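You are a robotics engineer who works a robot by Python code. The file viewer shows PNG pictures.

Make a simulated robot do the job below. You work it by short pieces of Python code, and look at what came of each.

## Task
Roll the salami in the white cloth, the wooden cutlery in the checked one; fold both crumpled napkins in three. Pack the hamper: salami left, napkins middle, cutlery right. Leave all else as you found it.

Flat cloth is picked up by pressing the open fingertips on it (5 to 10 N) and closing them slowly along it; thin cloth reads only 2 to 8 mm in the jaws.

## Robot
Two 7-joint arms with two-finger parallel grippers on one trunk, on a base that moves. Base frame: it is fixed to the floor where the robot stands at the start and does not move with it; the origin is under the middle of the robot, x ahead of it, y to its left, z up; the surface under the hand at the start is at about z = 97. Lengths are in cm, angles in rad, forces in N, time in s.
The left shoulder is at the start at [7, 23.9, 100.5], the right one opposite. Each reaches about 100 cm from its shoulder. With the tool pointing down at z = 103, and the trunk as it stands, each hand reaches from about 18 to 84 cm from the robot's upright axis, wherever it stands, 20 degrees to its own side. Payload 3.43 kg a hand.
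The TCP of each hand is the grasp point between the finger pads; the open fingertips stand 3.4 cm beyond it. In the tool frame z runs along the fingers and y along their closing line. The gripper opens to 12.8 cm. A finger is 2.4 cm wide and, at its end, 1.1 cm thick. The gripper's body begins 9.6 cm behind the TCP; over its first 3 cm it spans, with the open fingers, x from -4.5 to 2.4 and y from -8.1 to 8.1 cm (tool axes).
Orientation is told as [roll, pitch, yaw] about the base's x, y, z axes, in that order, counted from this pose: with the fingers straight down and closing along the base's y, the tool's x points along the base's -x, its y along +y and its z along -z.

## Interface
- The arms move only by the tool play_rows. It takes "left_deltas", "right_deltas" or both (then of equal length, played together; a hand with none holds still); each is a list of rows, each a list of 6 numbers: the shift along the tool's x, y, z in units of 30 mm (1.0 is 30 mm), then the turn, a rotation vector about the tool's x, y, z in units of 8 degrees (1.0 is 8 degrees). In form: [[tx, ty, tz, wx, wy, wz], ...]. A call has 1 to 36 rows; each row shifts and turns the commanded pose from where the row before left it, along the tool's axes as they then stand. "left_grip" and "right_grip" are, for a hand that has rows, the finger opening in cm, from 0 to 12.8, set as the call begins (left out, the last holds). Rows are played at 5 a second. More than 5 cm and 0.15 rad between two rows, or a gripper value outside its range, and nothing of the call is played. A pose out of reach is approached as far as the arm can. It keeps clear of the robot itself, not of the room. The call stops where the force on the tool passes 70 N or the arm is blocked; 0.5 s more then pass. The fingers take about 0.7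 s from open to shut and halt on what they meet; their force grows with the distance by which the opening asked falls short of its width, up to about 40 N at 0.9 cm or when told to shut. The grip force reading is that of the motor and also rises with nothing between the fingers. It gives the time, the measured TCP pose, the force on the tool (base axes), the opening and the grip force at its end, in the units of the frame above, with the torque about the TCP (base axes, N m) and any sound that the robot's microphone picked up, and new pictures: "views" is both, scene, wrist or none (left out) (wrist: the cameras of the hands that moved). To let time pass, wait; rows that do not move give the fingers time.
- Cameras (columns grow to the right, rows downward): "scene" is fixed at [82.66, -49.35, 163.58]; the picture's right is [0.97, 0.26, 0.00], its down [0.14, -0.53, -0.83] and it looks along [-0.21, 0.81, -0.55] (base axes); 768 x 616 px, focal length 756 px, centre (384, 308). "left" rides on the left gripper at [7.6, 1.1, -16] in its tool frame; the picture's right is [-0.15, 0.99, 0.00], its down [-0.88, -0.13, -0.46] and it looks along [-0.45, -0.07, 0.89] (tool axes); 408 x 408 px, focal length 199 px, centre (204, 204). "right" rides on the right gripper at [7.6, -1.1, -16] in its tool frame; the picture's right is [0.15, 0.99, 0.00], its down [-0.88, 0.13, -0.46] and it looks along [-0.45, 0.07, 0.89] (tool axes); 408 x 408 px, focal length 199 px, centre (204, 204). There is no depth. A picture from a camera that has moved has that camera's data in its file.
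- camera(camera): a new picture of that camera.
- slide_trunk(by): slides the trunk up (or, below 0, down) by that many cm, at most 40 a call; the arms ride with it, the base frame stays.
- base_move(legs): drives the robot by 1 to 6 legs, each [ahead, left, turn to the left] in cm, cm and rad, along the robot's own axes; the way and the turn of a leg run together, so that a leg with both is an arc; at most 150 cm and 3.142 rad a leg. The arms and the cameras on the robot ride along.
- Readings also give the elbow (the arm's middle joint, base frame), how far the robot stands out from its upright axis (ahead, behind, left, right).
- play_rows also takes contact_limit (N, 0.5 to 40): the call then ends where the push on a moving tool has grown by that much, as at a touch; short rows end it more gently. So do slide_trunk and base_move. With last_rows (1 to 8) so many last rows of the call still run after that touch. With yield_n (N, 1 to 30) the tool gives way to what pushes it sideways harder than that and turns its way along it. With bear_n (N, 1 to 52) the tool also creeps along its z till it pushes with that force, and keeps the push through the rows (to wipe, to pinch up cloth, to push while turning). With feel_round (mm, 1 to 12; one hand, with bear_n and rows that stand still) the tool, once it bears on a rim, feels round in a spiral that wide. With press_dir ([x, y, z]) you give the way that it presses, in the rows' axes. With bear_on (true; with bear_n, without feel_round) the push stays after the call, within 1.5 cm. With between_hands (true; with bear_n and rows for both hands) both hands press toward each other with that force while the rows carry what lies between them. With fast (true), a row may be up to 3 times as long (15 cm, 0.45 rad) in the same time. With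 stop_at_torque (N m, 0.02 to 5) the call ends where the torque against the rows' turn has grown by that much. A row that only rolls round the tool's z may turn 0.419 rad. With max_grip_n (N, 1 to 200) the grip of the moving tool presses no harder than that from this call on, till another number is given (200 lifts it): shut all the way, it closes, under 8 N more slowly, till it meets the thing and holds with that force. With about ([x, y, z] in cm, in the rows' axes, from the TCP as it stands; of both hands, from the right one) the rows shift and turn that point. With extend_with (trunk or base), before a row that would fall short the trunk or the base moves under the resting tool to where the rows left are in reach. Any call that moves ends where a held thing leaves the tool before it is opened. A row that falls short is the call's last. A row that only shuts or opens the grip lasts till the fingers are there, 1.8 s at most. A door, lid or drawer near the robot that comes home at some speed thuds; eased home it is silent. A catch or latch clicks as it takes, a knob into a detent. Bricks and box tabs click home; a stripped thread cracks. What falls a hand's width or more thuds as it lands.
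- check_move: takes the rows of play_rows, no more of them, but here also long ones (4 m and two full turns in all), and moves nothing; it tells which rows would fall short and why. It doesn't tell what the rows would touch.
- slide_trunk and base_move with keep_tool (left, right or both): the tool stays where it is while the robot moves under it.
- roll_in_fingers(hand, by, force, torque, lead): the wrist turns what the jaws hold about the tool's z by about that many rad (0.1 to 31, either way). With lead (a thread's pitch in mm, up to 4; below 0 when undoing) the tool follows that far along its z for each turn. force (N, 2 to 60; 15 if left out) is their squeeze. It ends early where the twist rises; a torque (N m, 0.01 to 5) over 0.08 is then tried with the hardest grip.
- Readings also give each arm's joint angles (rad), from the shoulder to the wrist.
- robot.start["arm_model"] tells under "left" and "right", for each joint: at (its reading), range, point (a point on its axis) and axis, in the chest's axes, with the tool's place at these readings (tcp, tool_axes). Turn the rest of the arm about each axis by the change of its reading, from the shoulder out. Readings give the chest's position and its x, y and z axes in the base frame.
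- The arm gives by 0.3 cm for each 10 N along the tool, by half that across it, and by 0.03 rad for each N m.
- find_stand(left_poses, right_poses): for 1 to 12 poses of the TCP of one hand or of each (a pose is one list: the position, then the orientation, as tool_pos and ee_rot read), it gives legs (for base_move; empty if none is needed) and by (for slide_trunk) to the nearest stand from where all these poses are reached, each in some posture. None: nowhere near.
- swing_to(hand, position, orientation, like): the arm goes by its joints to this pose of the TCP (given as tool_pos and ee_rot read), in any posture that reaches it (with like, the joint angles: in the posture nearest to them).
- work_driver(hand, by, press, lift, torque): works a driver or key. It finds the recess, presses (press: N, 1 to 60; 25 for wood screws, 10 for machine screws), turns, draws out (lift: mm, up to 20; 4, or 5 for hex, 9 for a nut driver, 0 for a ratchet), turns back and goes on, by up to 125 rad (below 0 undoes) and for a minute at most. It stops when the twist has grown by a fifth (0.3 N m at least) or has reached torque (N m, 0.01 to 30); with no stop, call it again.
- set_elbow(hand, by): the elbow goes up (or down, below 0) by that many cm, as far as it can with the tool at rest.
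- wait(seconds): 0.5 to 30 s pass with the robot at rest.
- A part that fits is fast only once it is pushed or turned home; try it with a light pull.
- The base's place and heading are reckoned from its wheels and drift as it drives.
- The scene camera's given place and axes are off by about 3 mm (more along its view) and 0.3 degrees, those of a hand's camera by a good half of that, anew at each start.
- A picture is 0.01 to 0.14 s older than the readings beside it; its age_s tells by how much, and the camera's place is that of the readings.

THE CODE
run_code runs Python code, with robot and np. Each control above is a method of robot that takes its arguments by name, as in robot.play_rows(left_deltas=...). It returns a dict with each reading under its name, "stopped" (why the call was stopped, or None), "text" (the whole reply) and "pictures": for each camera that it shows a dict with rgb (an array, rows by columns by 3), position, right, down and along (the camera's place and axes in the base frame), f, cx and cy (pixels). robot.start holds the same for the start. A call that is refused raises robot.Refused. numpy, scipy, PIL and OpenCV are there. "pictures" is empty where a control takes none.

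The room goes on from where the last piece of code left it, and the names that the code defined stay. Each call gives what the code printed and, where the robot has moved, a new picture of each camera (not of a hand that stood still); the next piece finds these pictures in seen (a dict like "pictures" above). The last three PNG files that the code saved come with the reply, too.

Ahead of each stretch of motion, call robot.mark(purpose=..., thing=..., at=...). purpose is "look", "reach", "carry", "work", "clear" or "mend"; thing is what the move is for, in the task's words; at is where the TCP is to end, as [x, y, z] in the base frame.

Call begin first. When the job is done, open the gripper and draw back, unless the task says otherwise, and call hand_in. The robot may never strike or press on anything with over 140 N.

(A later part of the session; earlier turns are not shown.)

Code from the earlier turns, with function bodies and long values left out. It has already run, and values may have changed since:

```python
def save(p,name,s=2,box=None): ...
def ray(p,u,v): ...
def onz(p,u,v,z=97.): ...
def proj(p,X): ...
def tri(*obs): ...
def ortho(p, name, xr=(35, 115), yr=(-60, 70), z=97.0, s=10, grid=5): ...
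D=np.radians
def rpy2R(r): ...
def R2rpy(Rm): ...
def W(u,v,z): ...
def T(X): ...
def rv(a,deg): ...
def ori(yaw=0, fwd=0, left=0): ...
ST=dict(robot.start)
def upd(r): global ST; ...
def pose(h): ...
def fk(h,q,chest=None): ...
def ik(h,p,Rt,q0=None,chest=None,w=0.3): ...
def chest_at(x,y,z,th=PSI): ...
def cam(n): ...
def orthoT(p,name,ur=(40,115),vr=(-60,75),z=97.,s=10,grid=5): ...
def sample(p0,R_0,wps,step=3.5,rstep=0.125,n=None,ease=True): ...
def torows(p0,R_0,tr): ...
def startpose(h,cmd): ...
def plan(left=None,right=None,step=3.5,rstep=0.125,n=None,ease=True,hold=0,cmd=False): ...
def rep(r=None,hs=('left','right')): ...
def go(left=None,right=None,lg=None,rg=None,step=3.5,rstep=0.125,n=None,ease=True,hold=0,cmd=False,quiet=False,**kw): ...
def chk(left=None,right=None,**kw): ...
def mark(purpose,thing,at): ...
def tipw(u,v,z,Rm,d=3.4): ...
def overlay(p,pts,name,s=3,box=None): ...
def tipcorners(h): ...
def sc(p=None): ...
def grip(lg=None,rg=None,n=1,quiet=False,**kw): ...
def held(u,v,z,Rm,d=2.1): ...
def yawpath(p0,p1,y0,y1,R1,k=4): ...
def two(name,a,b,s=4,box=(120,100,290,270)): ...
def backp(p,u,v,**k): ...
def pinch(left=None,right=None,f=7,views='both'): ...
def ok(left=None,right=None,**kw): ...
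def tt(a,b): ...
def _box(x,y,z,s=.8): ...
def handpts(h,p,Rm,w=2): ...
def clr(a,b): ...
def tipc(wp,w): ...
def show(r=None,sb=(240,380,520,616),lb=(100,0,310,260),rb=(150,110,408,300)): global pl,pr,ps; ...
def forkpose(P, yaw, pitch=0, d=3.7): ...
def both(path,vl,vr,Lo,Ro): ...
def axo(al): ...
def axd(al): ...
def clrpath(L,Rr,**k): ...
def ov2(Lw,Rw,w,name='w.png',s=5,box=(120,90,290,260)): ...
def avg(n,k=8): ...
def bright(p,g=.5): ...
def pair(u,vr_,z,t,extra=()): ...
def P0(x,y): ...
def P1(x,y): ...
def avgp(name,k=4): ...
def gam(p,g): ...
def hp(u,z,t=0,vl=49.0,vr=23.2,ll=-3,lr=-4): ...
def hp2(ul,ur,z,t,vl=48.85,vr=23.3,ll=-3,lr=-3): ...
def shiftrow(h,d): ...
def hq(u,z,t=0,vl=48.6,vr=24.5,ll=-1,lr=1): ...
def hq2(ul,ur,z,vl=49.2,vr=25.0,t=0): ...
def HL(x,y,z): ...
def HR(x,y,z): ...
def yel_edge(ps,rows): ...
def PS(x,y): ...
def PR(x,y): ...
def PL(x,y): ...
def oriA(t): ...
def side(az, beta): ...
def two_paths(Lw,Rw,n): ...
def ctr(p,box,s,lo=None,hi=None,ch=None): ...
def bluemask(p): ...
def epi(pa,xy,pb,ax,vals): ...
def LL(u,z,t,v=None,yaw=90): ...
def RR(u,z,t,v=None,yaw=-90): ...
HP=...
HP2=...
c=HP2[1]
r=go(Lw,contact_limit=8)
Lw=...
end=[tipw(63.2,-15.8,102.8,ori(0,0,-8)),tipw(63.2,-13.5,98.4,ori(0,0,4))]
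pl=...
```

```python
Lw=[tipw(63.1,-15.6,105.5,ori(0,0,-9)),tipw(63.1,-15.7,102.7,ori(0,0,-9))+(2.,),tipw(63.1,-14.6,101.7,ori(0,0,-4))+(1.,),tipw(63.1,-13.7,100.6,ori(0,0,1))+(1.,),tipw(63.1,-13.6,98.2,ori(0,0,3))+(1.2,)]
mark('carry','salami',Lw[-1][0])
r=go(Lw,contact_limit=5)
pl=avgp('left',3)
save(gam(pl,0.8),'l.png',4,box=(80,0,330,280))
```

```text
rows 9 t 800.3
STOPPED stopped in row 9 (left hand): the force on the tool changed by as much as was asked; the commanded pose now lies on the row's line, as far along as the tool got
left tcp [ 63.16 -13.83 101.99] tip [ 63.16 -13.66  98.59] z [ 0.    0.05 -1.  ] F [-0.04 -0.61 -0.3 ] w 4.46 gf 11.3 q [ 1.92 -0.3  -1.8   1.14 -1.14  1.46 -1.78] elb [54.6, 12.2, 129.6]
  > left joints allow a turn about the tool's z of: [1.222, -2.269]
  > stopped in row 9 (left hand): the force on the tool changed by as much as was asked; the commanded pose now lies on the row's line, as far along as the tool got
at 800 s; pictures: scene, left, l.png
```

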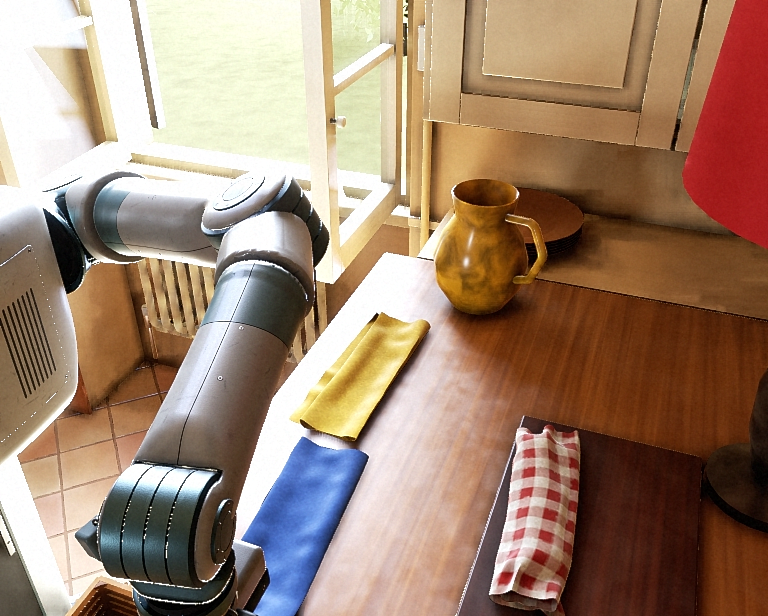

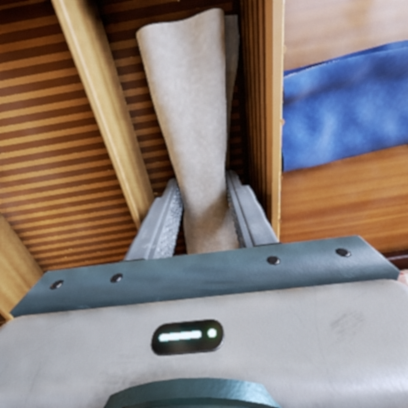

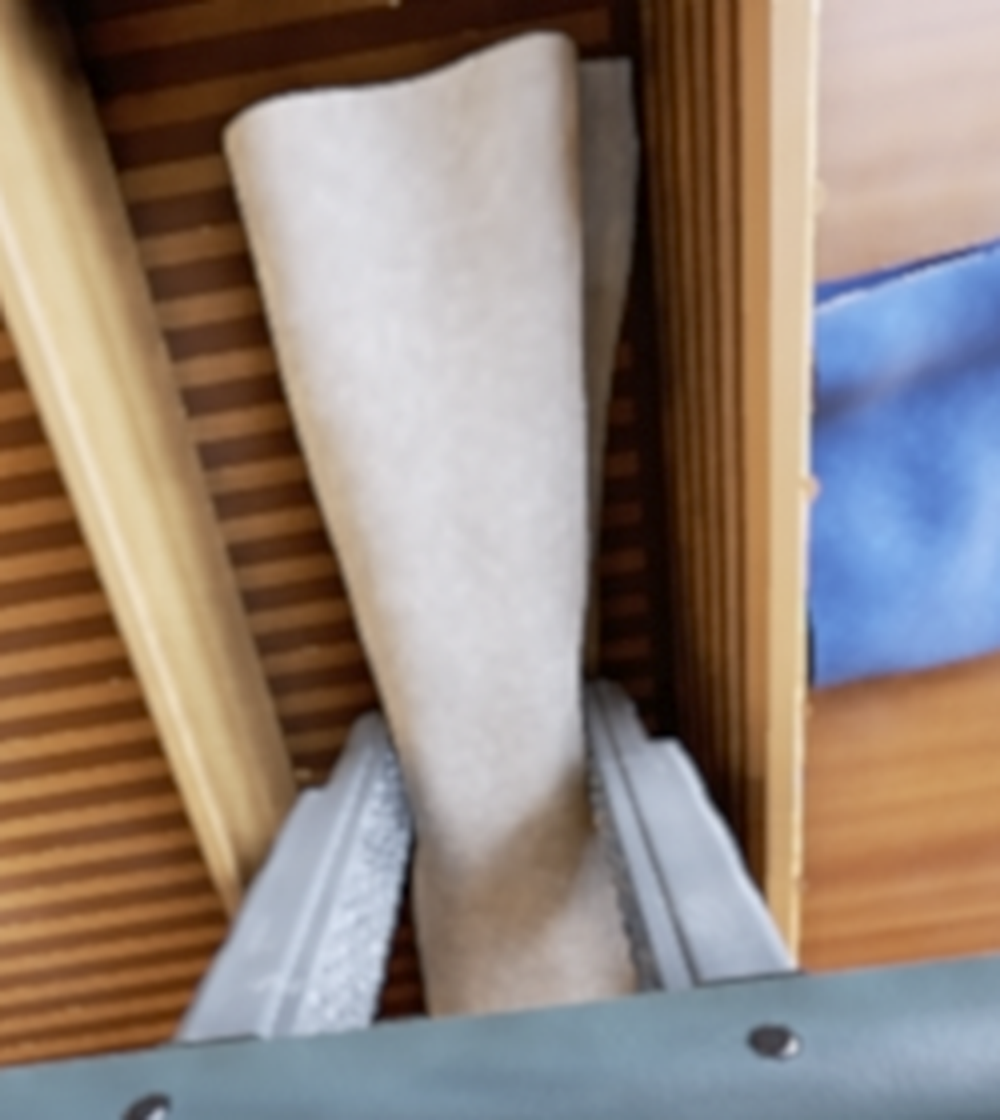

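```python
def SW(v,z,l,st=None): return tipw(63.1,v,z,ori(0,0,l))+((st,) if st else ())
up=[SW(-14.2,101.5,-4),SW(-15.4,104.6,-18),SW(-17.0,105.2,-34)]
dn=[SW(-17.1,103.2,-35,1.5),SW(-16.2,102.5,-31,1.),SW(-15.5,101.6,-23,1.),SW(-14.7,100.5,-13,1.),SW(-13.95,99.3,-3,1.),SW(-13.75,98.45,1,1.)]
def gap(wp):
    p,Rm=wp[:2];P=[]
    for sg in(-1,1):
        for zz in np.arange(3.4,-9,-.25):
            t=1.1 if zz>0.5 else 1.85
            P.append(T(p+Rm@np.array([0,sg*(2.24+t),zz])))
    P=np.array(P)
    d1=np.hypot(np.maximum(0,np.abs(P[:,1]+19.75)-.25),np.maximum(0,P[:,2]-103.9)).min()
    d2=np.hypot(np.maximum(0,np.abs(P[:,1]+8.5)-.5),np.maximum(0,P[:,2]-104.6)).min()
    return round(d1,2),round(d2,2)
print([gap(w) for w in sample(*pose('left'),up+dn,n=24)])
if ok(up+dn):
    mark('mend','salami',dn[-1][0])
    go(up,quiet=True)
    p0=avgp('left',2)
    r=go(dn,contact_limit=5)
    pl=avgp('left',3)
    two('l.png',gam(p0,0.8),gam(pl,0.8),s=3,box=(80,0,330,280))
```

```text
[(np.float64(1.53), np.float64(0.77)), (np.float64(1.52), np.float64(0.84)), (np.float64(1.76), np.float64(1.03)), (np.float64(1.47), np.float64(1.53)), (np.float64(1.65), np.float64(2.03)), (np.float64(1.98), np.float64(2.25)), (np.float64(2.2), np.float64(2.37)), (np.float64(2.49), np.float64(2.58)), (np.float64(2.82), np.float64(2.79)), (np.float64(3.14), np.float64(2.88)), (np.float64(2.67), np.float64(2.6)), (np.float64(1.64), np.float64(2.01)), (np.float64(0.97), np.float64(1.61)), (np.float64(0.57), np.float64(1.1)), (np.float64(0.63), np.float64(0.88)), (np.float64(0.85), np.float64(0.76)), (np.float64(1.08), np.float64(0.66)), (np.float64(1.32), np.float64(0.59)), (np.float64(1.55), np.float64(0.54)), (np.float64(1.55), np.float64(0.52)), (np.float64(1.61), np.float64(0.53)), (np.float64(1.62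), np.float64(0.62)), (np.float64(1.61), np.float64(0.7)), (np.float64(1.56), np.float64(0.71))]
rows 9 t 805.8
STOPPED stopped in row 9 (left hand): the force on the tool changed by as much as was asked; the commanded pose now lies on the row's line, as far along as the tool got
left tcp [ 63.12 -13.84 102.14] tip [ 63.12 -13.85  98.74] z [ 0. -0. -1.] F [ 0.61 -0.04 -0.6 ] w 4.46 gf 11.6 q [ 1.91 -0.26 -1.78  1.19 -1.16  1.42 -1.75] elb [55.3, 13.6, 129.5]
  > left joints allow a turn about the tool's z of: [1.222, -2.793]
  > stopped in row 9 (left hand): the force on the tool changed by as much as was asked; the commanded pose now lies on the row's line, as far along as the tool got
at 806 s; pictures: scene, left, l.png
```

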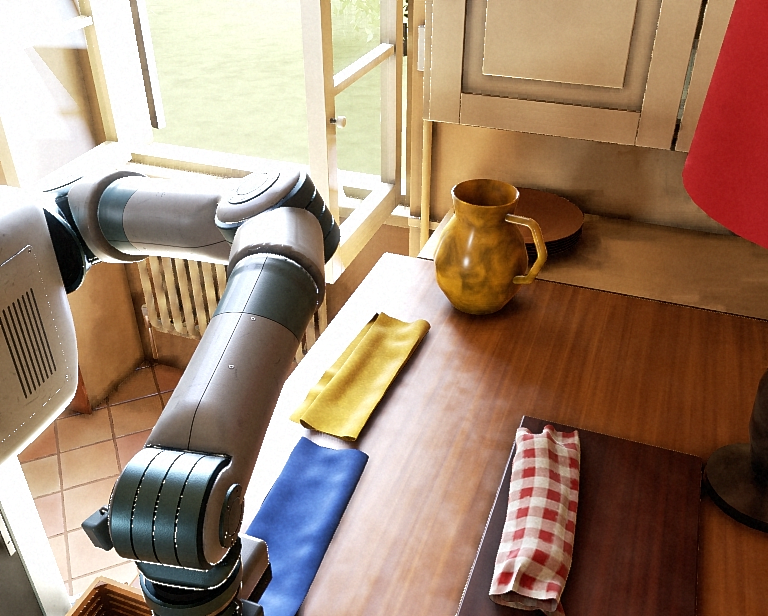

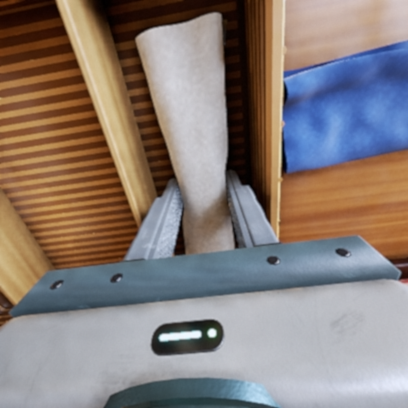

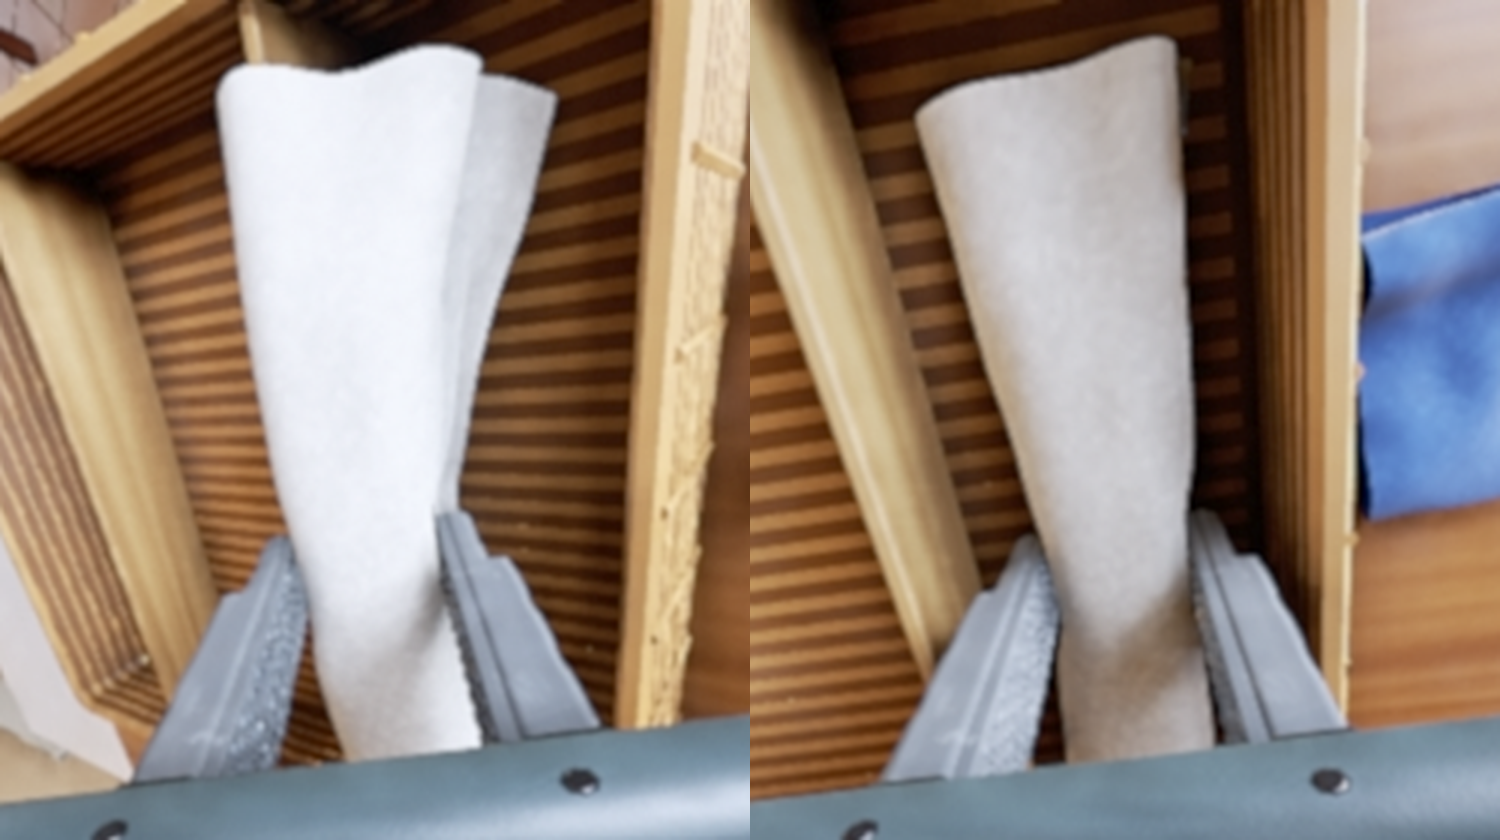

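```python
pl=avgp('left',8)
save(gam(pl,0.5),'l.png',10,box=(170,0,270,130))
print([backp(p0,80+556/3,95/3,z_=z).round(1) for z in (100,101,102,103)])
print(backp(pl,80+(1188-750)/3,62/3,z_=97.8).round(1),backp(pl,80+(1175-750)/3,45/3,z_=100).round(1))
```

```text
[array([ 51.1, -12.2, 100. ]), array([ 51.3, -11.8, 101. ]), array([ 51.5, -11.5, 102. ]), array([ 51.7, -11.2, 103. ])]
[ 50.2 -10.2  97.8] [ 50.4 -10.7 100. ]
at 806 s; pictures: l.png
```

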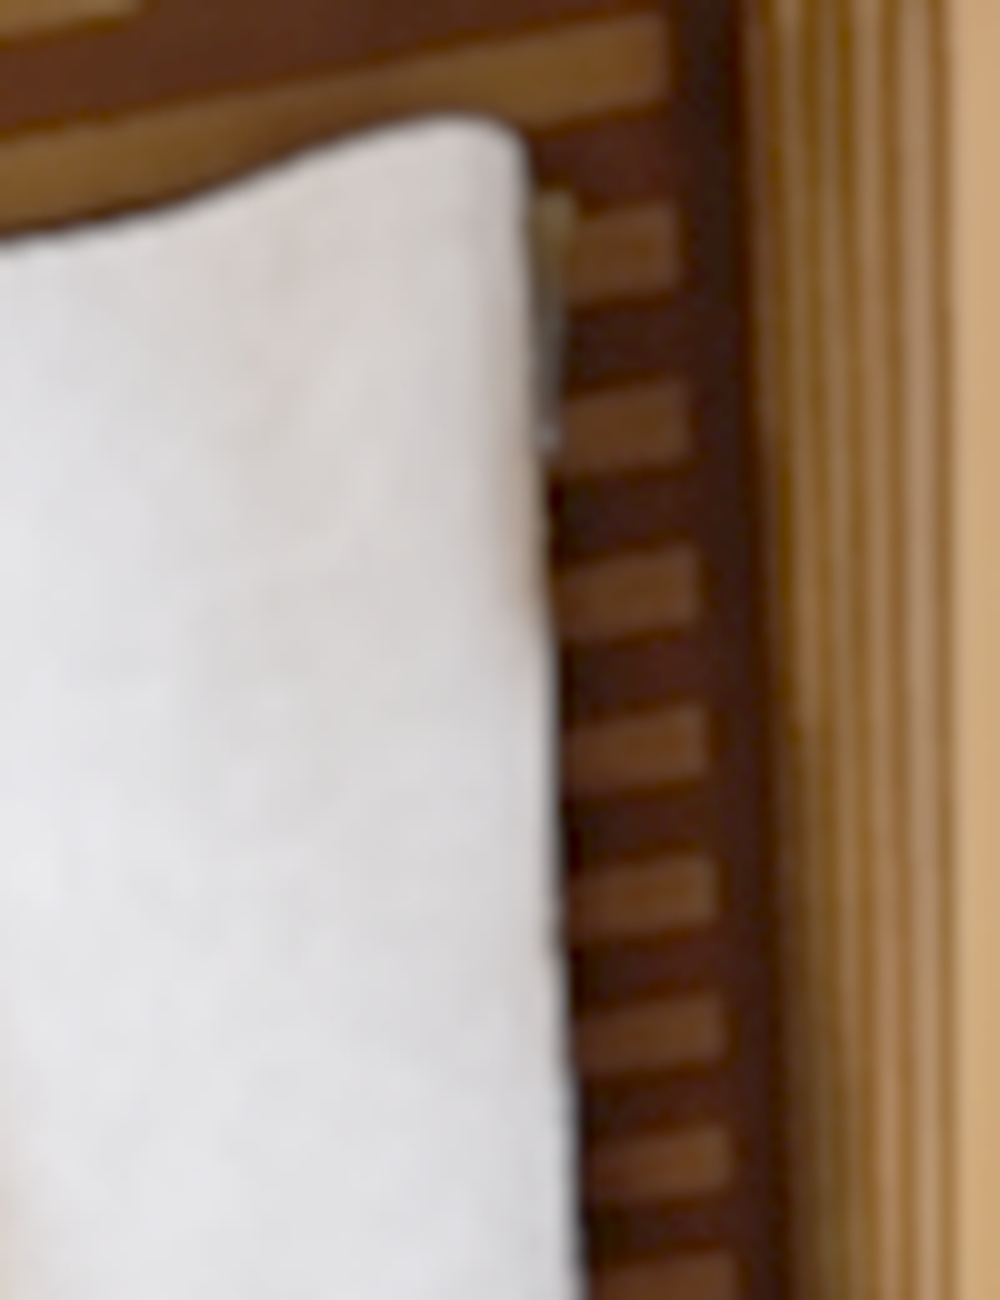

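```python
mark('clear','salami',tipw(63.1,-13.85,108,ori(0))[0])
grip(lg=5.5,n=3,quiet=True,max_grip_n=20)
go([tipw(63.1,-13.9,106.5,ori(0,0,0))],n=4,ease=False,quiet=True)
p0=avgp('left',2)
Lw=[tipw(62,-8,110,ori(1,0,0)),tipw(58.5,10,108,ori(3,0,0)),tipw(57.75,18.4,102.5,ori(3,0,0))]
Rw=[tipw(57.3,-36,116,ori(-105,0,8)),tipw(58.5,-14,110.5,ori(-155,0,2)),tipw(58.9,-2.8,103.5,ori(-177,0,0))]
print([round(clr(a,b),1) for a,b in zip(sample(*pose('left'),Lw,n=14),sample(*pose('right'),Rw,n=14))])
print([T(b[0]+b[1][:,2]*3.4).round(1)[1:] for b in sample(*pose('right'),Rw,n=14)[-6:]])
save(gam(p0,0.8),'l.png',3,box=(50,0,350,300))
print(ok(Lw,Rw))
```

```text
[np.float64(15.9), np.float64(13.8), np.float64(11.9), np.float64(10.6), np.float64(9.9), np.float64(9.4), np.float64(9.1), np.float64(9.0), np.float64(8.0), np.float64(7.2), np.float64(6.4), np.float64(5.7), np.float64(5.3), np.float64(5.0)]
[array([-15.2, 111. ]), array([-12.1, 109.7]), array([ -9.1, 108. ]), array([ -6.1, 106. ]), array([ -3.8, 104.3]), array([ -2.8, 103.5])]
True
at 808 s; pictures: scene, left, l.png
```

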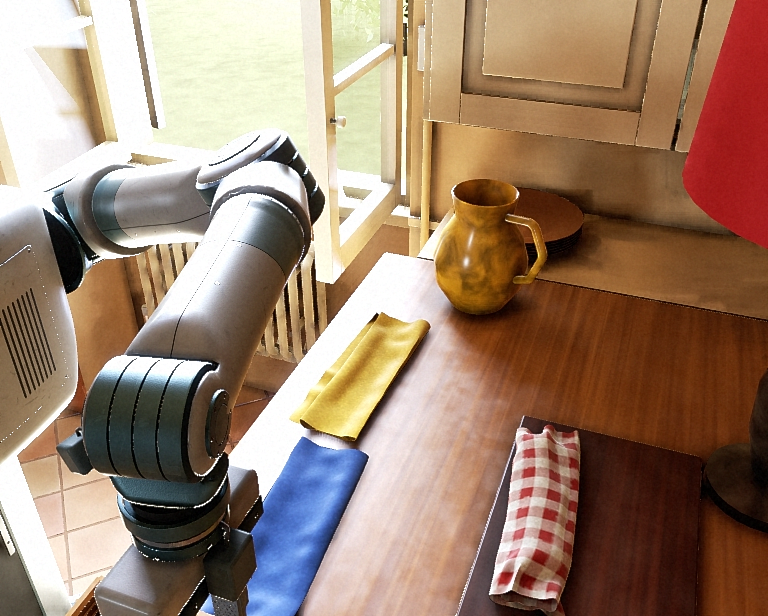

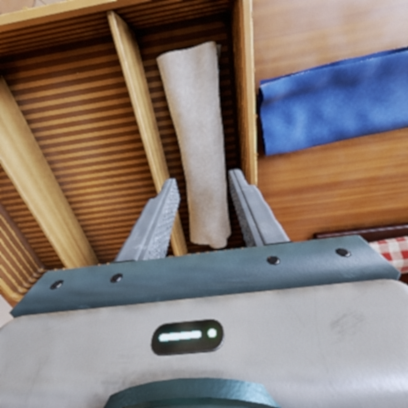

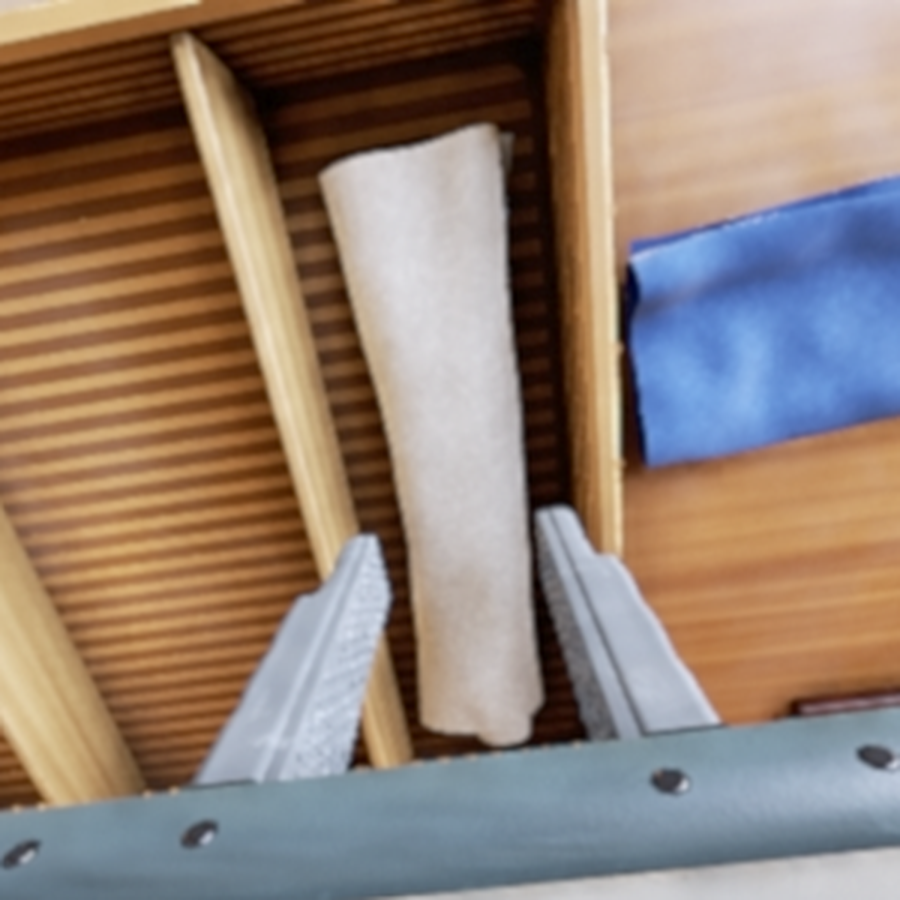

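```python
Lw=[tipw(62,-8,110,ori(1,0,0)),tipw(58.5,10,108.5,ori(3,0,0)),tipw(57.9,16.5,106,ori(3,0,0)),tipw(57.75,18.4,102.5,ori(3,0,0))]
Rw=[tipw(57.3,-36,116,ori(-105,0,8)),tipw(58.5,-14,111,ori(-155,0,2)),tipw(58.8,-5.2,107.3,ori(-174,0,0)),tipw(58.9,-2.8,102.5,ori(-177,0,0))]
print([round(clr(a,b),1) for a,b in zip(sample(*pose('left'),Lw,n=14),sample(*pose('right'),Rw,n=14))])
if ok(Lw,Rw):
    mark('reach','blue napkin',tipw(57.75,18.4,97.3,ori(3))[0])
    go(Lw,Rw,lg=3.6,rg=3.6,n=17)
    ps=avgp('scene',3);pl=avgp('left',3);pr=avgp('right',3)
    orthoT(gam(pl,0.8),'ol.png',(46,70),(6,34),97.6,32,2)
    orthoT(gam(pr,0.8),'or.png',(46,70),(-18,10),97.6,32,2)
```

```text
[np.float64(15.9), np.float64(13.6), np.float64(11.7), np.float64(10.4), np.float64(9.7), np.float64(9.1), np.float64(8.8), np.float64(8.5), np.float64(7.4), np.float64(6.4), np.float64(5.6), np.float64(5.2), np.float64(5.1), np.float64(5.0)]
rows 17 t 813.1
left tcp [ 57.75  18.44 105.97] tip [ 57.74  18.43 102.57] z [-0. -0. -1.] F [ 0.25 -0.48 -0.2 ] w 3.56 gf 0.1 q [ 2.02  0.51 -1.76  2.03 -1.2   1.43 -1.63] elb [55.4, 46.2, 133.3]
right tcp [ 58.89  -2.85 105.85] tip [ 58.9   -2.85 102.45] z [ 0. -0. -1.] F [-0.54  0.35  1.2 ] w 3.7 gf 0.0 q [ 2.24  0.51 -2.07  2.03 -1.09  1.22  1.24] elb [43.1, -37.3, 139.7]
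  > left joints allow a turn about the tool's z of: [1.396, -5.061]
  > right joints allow a turn about the tool's z of: [2.094, -4.363]
at 813 s; pictures: scene, right, left, ol.png, or.png
```

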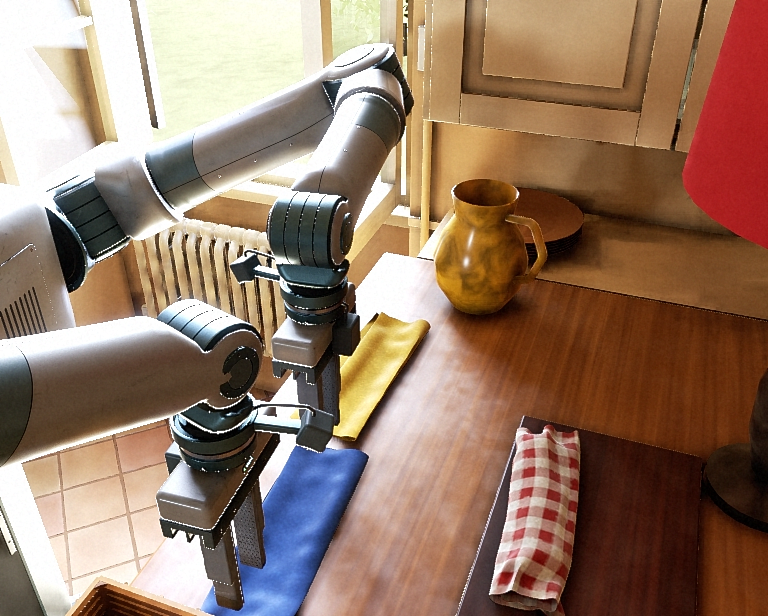

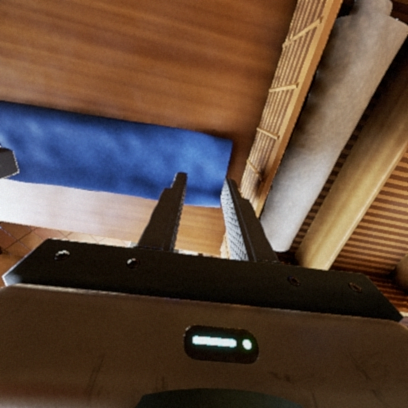

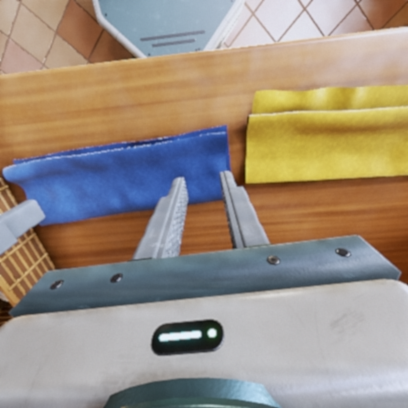

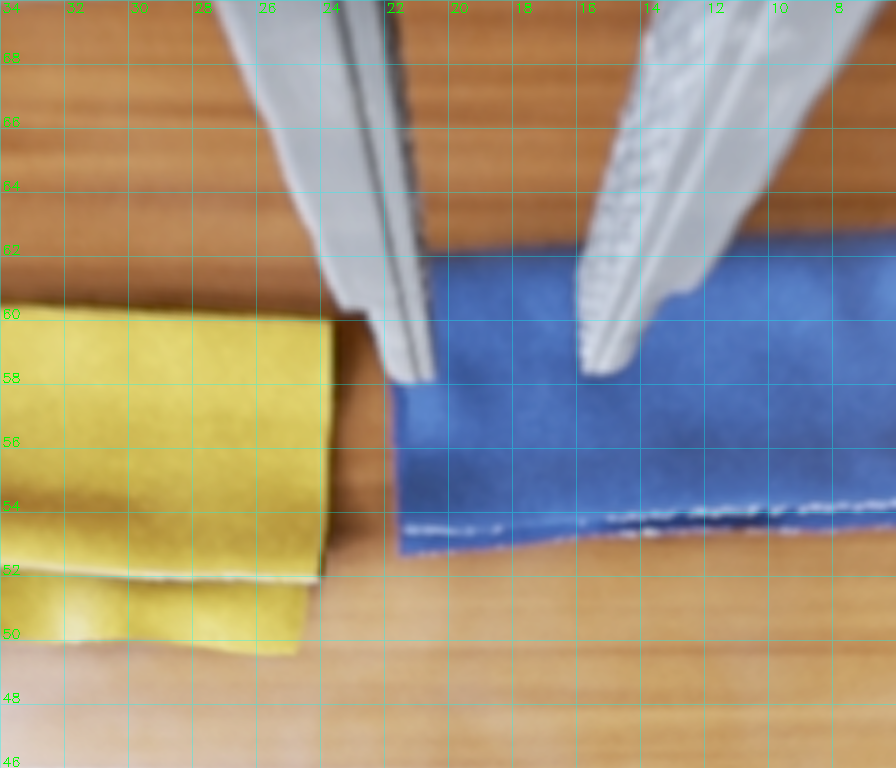

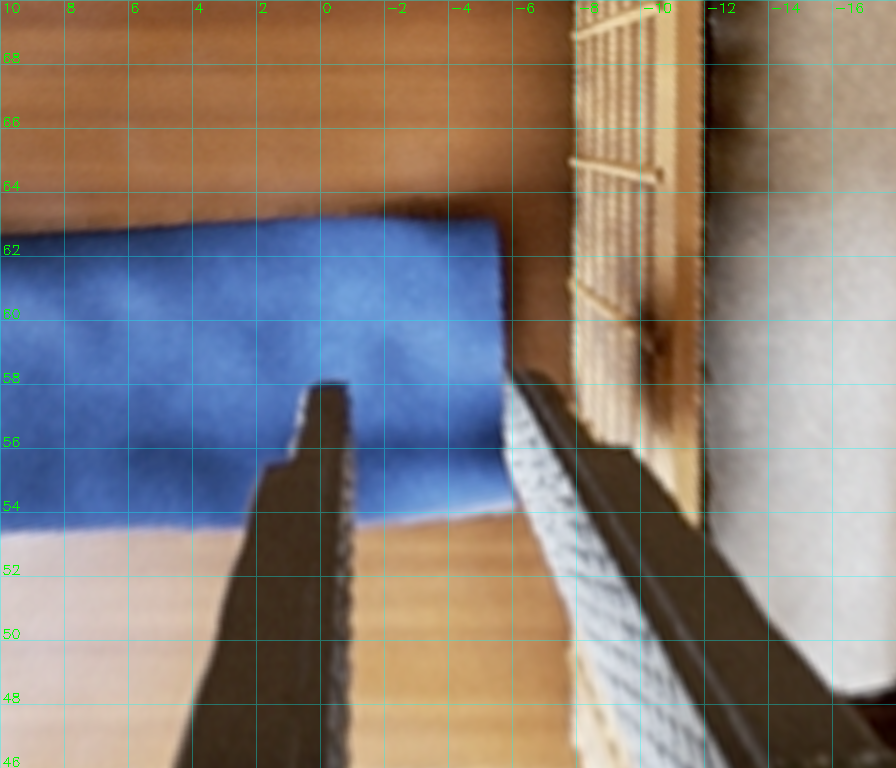

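```python
Lw=[tipw(57.6,18.6,99.3,ori(3)),tipw(57.6,18.6,97.3,ori(3))+(1.5,)];Rw=[tipw(58.8,-2.6,99.3,ori(-177)),tipw(58.8,-2.6,97.3,ori(-177))+(1.5,)]
mark('reach','blue napkin',Lw[-1][0])
go(Lw,Rw,lg=3.2,rg=3.2,quiet=True)
r=grip(3.2,3.2,n=4,bear_n=9)
def pinch_in(d,bear=9,mg=7):
    # close while each hand gives way toward the other; d = unit direction from left to right (table frame)
    d=np.array(d,float)
    wts=[.45,.45,.35,.25,0,0,0]
    r=upd(robot.play_rows(left_deltas=[shiftrow('left',d*w) for w in wts],right_deltas=[shiftrow('right',-d*w) for w in wts],left_grip=0,right_grip=0,max_grip_n=mg,bear_n=bear))
    rep(r);return r
if min(ST['left_force'][2],ST['right_force'][2])>6:
    pinch_in((np.sin(D(3)),-np.cos(D(3)),0))
ps=avgp('scene',2);pl=avgp('left',2);pr=avgp('right',2)
two('lr.png',gam(pl,0.7),gam(pr,0.7),s=3,box=(50,80,330,260))
save(gam(ps,0.6),'s.png',4,box=(150,380,420,616))
```

```text
left tcp [ 57.64  18.56 100.64] tip [57.64 18.56 97.24] z [ 0.  0. -1.] F [ 0.22 -1.18  9.8 ] w 3.14 gf 0.2 q [ 1.96  0.51 -1.83  2.08 -1.31  1.36 -1.59] elb [56.5, 45.9, 130.6]
right tcp [ 58.79  -2.58 100.66] tip [58.78 -2.58 97.26] z [-0. -0. -1.] F [-0.86  0.52  8.  ] w 3.1 gf 0.1 q [ 2.17  0.48 -2.13  2.06 -1.19  1.13  1.29] elb [45.0, -36.7, 137.6]
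  > left_mean force: [0.13, -0.66, 6.13]
  > right_mean force: [-0.57, 0.14, 5.39]
  > left joints allow a turn about the tool's z of: [1.396, -5.061]
  > right joints allow a turn about the tool's z of: [1.92, -4.363]
left tcp [ 57.68  17.13 100.63] tip [57.68 17.14 97.23] z [ 0.  0. -1.] F [-0.45  1.46 10.1 ] w 0.19 gf 34.9 q [ 1.95  0.47 -1.82  2.06 -1.31  1.36 -1.57] elb [57.1, 44.4, 130.7]
right tcp [ 58.72  -1.05 100.66] tip [58.72 -1.06 97.26] z [ 0. -0. -1.] F [-0.46 -1.45  7.4 ] w 0.19 gf 39.7 q [ 2.17  0.45 -2.12  2.05 -1.18  1.13  1.32] elb [45.8, -35.4, 137.8]
  > left_mean force: [-0.47, 2.31, 9.48]
  > right_mean force: [-0.65, -1.9, 8.86]
  > left joints allow a turn about the tool's z of: [1.396, -5.061]
  > right joints allow a turn about the tool's z of: [1.92, -4.363]
at 817 s; pictures: scene, right, left, lr.png, s.png
```

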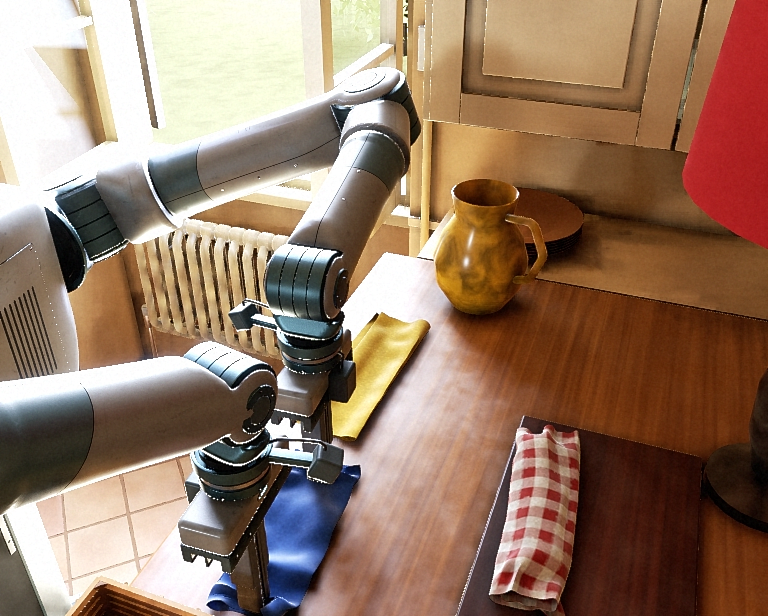

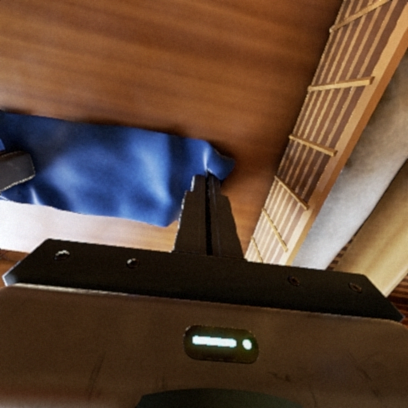

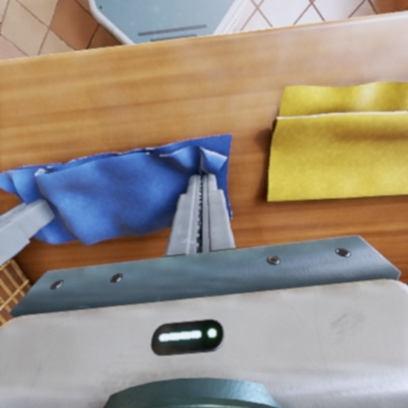

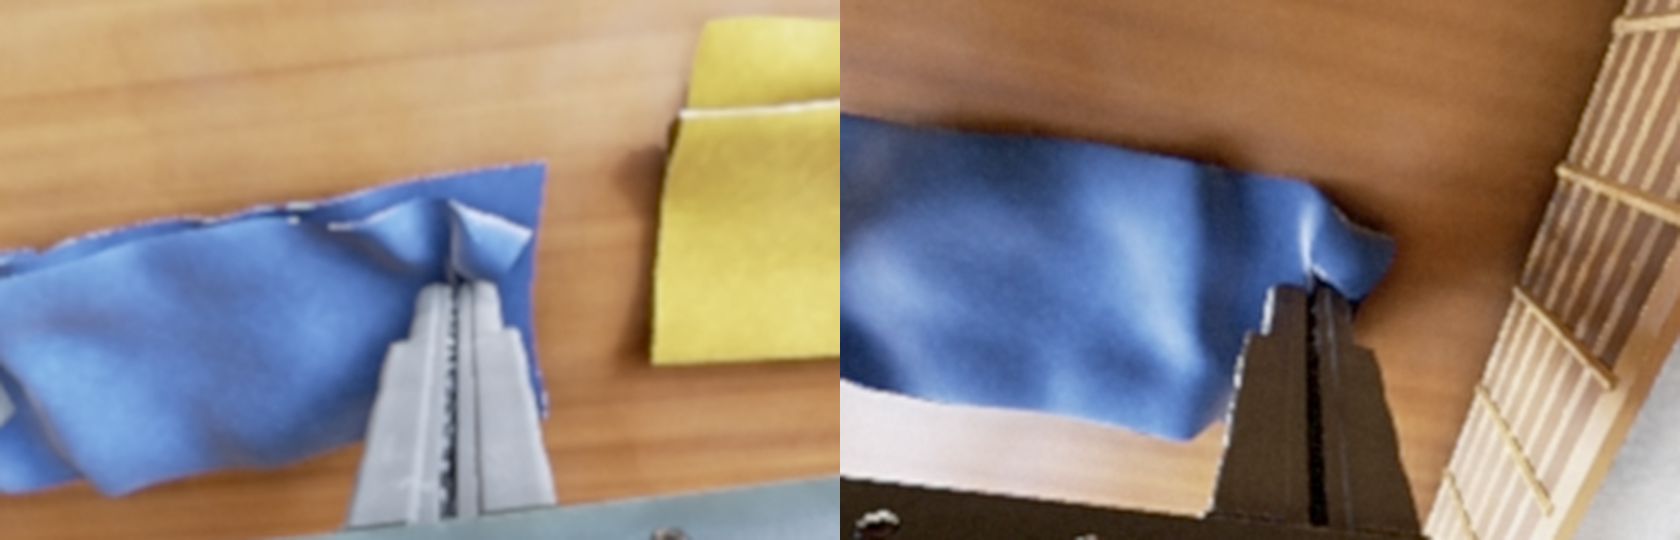

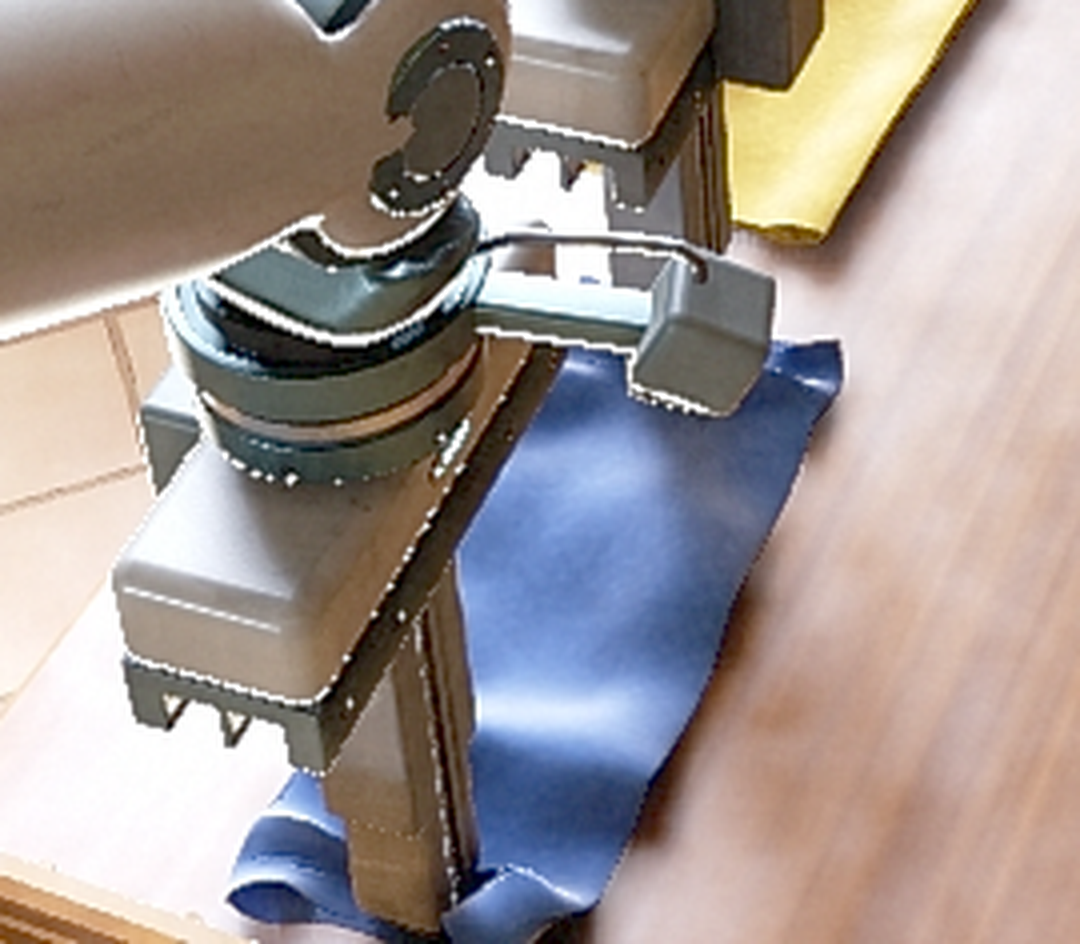

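```python
Lw=[tipw(57.65,17.6,101.5,ori(3,0,-2))];Rw=[tipw(58.75,-1.5,101.5,ori(-177,0,2))]
mark('carry','blue napkin',tipw(54,-28,98,ori(90))[0])
go(Lw,Rw,n=5,hold=1,max_grip_n=20)
ps=avgp('scene',3);pl=avgp('left',3);pr=avgp('right',3)
two('lr.png',gam(pl,0.7),gam(pr,0.6),s=3,box=(0,80,300,270))
save(gam(ps,0.6),'s.png',4,box=(150,380,420,616))
```

```text
rows 6 t 818.7
left tcp [ 57.63  17.6  104.56] tip [ 57.63  17.5  101.16] z [-0.   -0.03 -1.  ] F [-0.15  0.49  0.3 ] w 0.2 gf 20.7 q [ 1.99  0.51 -1.76  2.05 -1.24  1.4  -1.61] elb [55.9, 46.1, 132.1]
right tcp [ 58.77  -1.69 104.58] tip [ 58.76  -1.57 101.18] z [-0.    0.03 -1.  ] F [-0.74  0.33  0.9 ] w 0.2 gf 21.0 q [ 2.21  0.5  -2.06  2.04 -1.11  1.18  1.26] elb [43.8, -37.3, 138.8]
  > left joints allow a turn about the tool's z of: [1.396, -5.061]
  > right joints allow a turn about the tool's z of: [2.094, -4.363]
at 819 s; pictures: scene, right, left, lr.png, s.png
```

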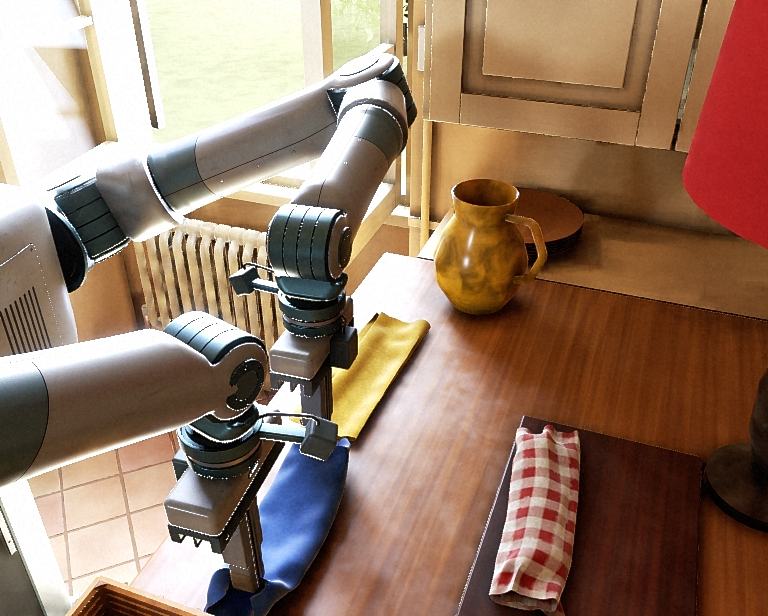

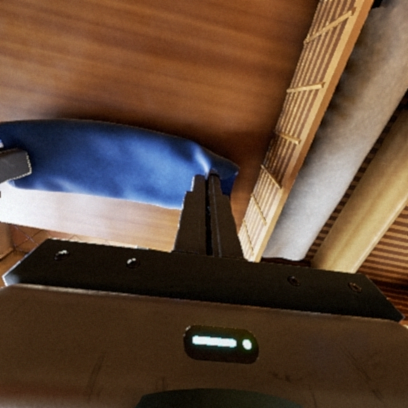

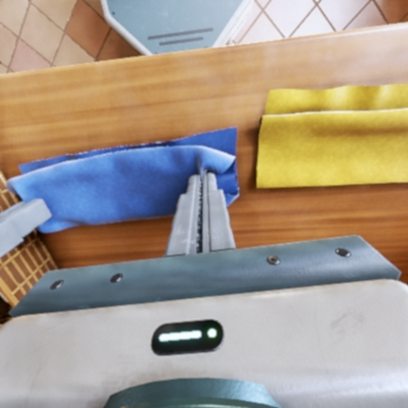

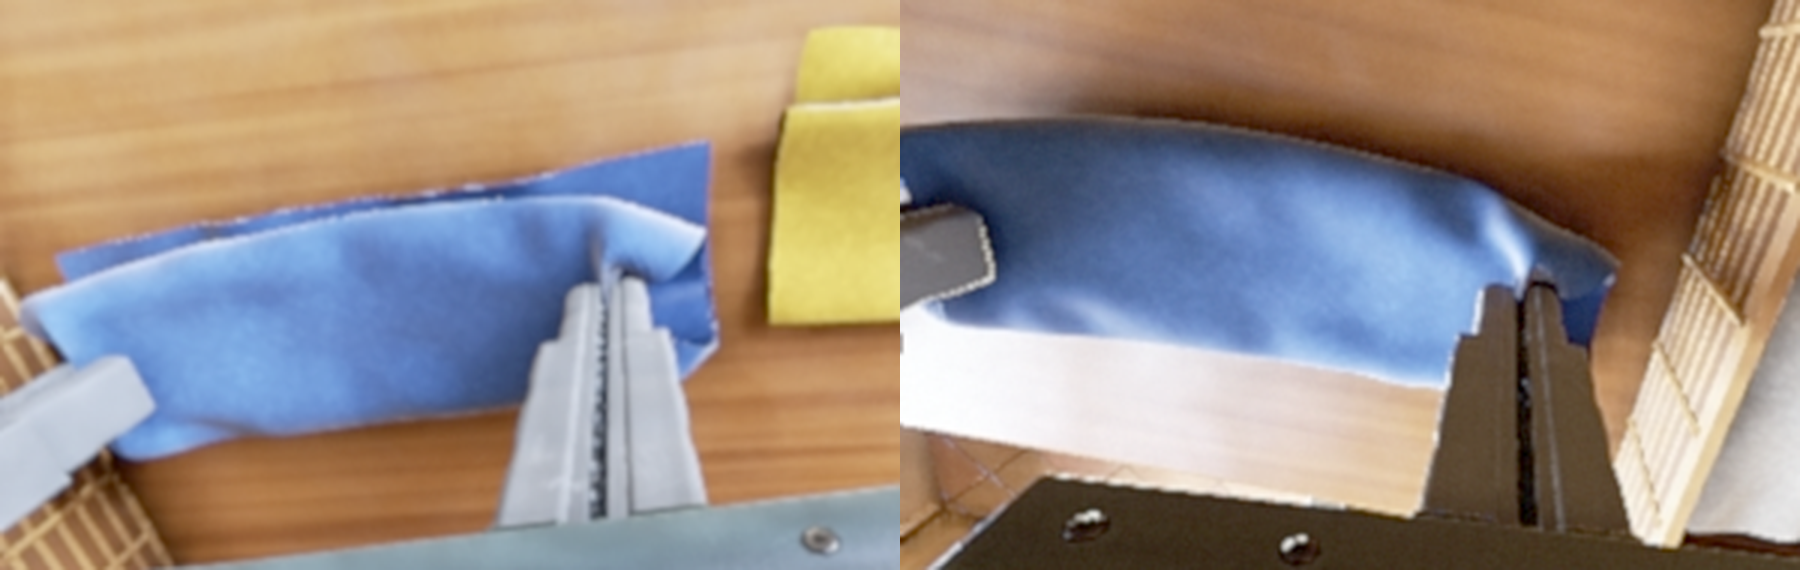

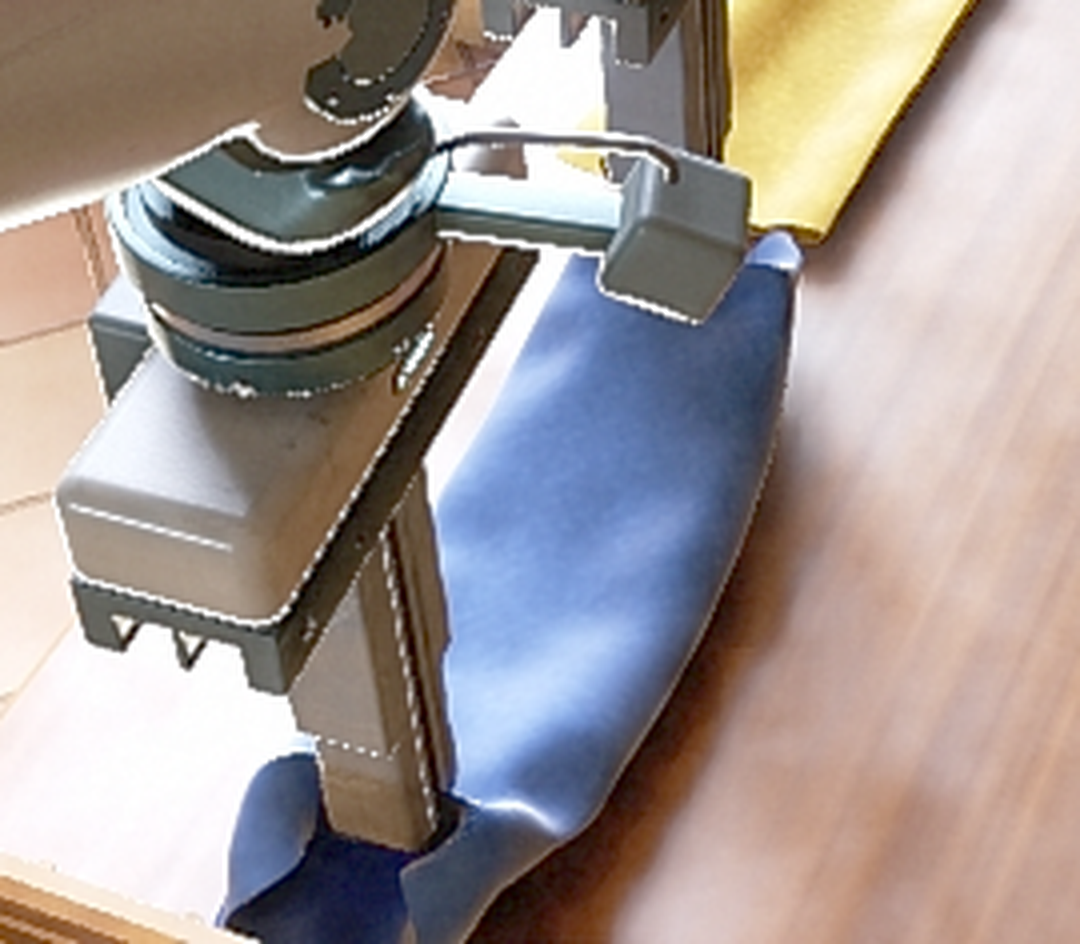

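```python
ps=avgp('scene',8);pl=avgp('left',8);pr=avgp('right',8)
save(gam(pl,0.6),'l.png',12,box=(170,115,260,225))
save(gam(pr,0.4),'r.png',12,box=(165,125,260,215))
save(gam(ps,0.4),'s.png',11,box=(195,545,300,616))
```

```text
at 819 s; pictures: l.png, r.png, s.png
```

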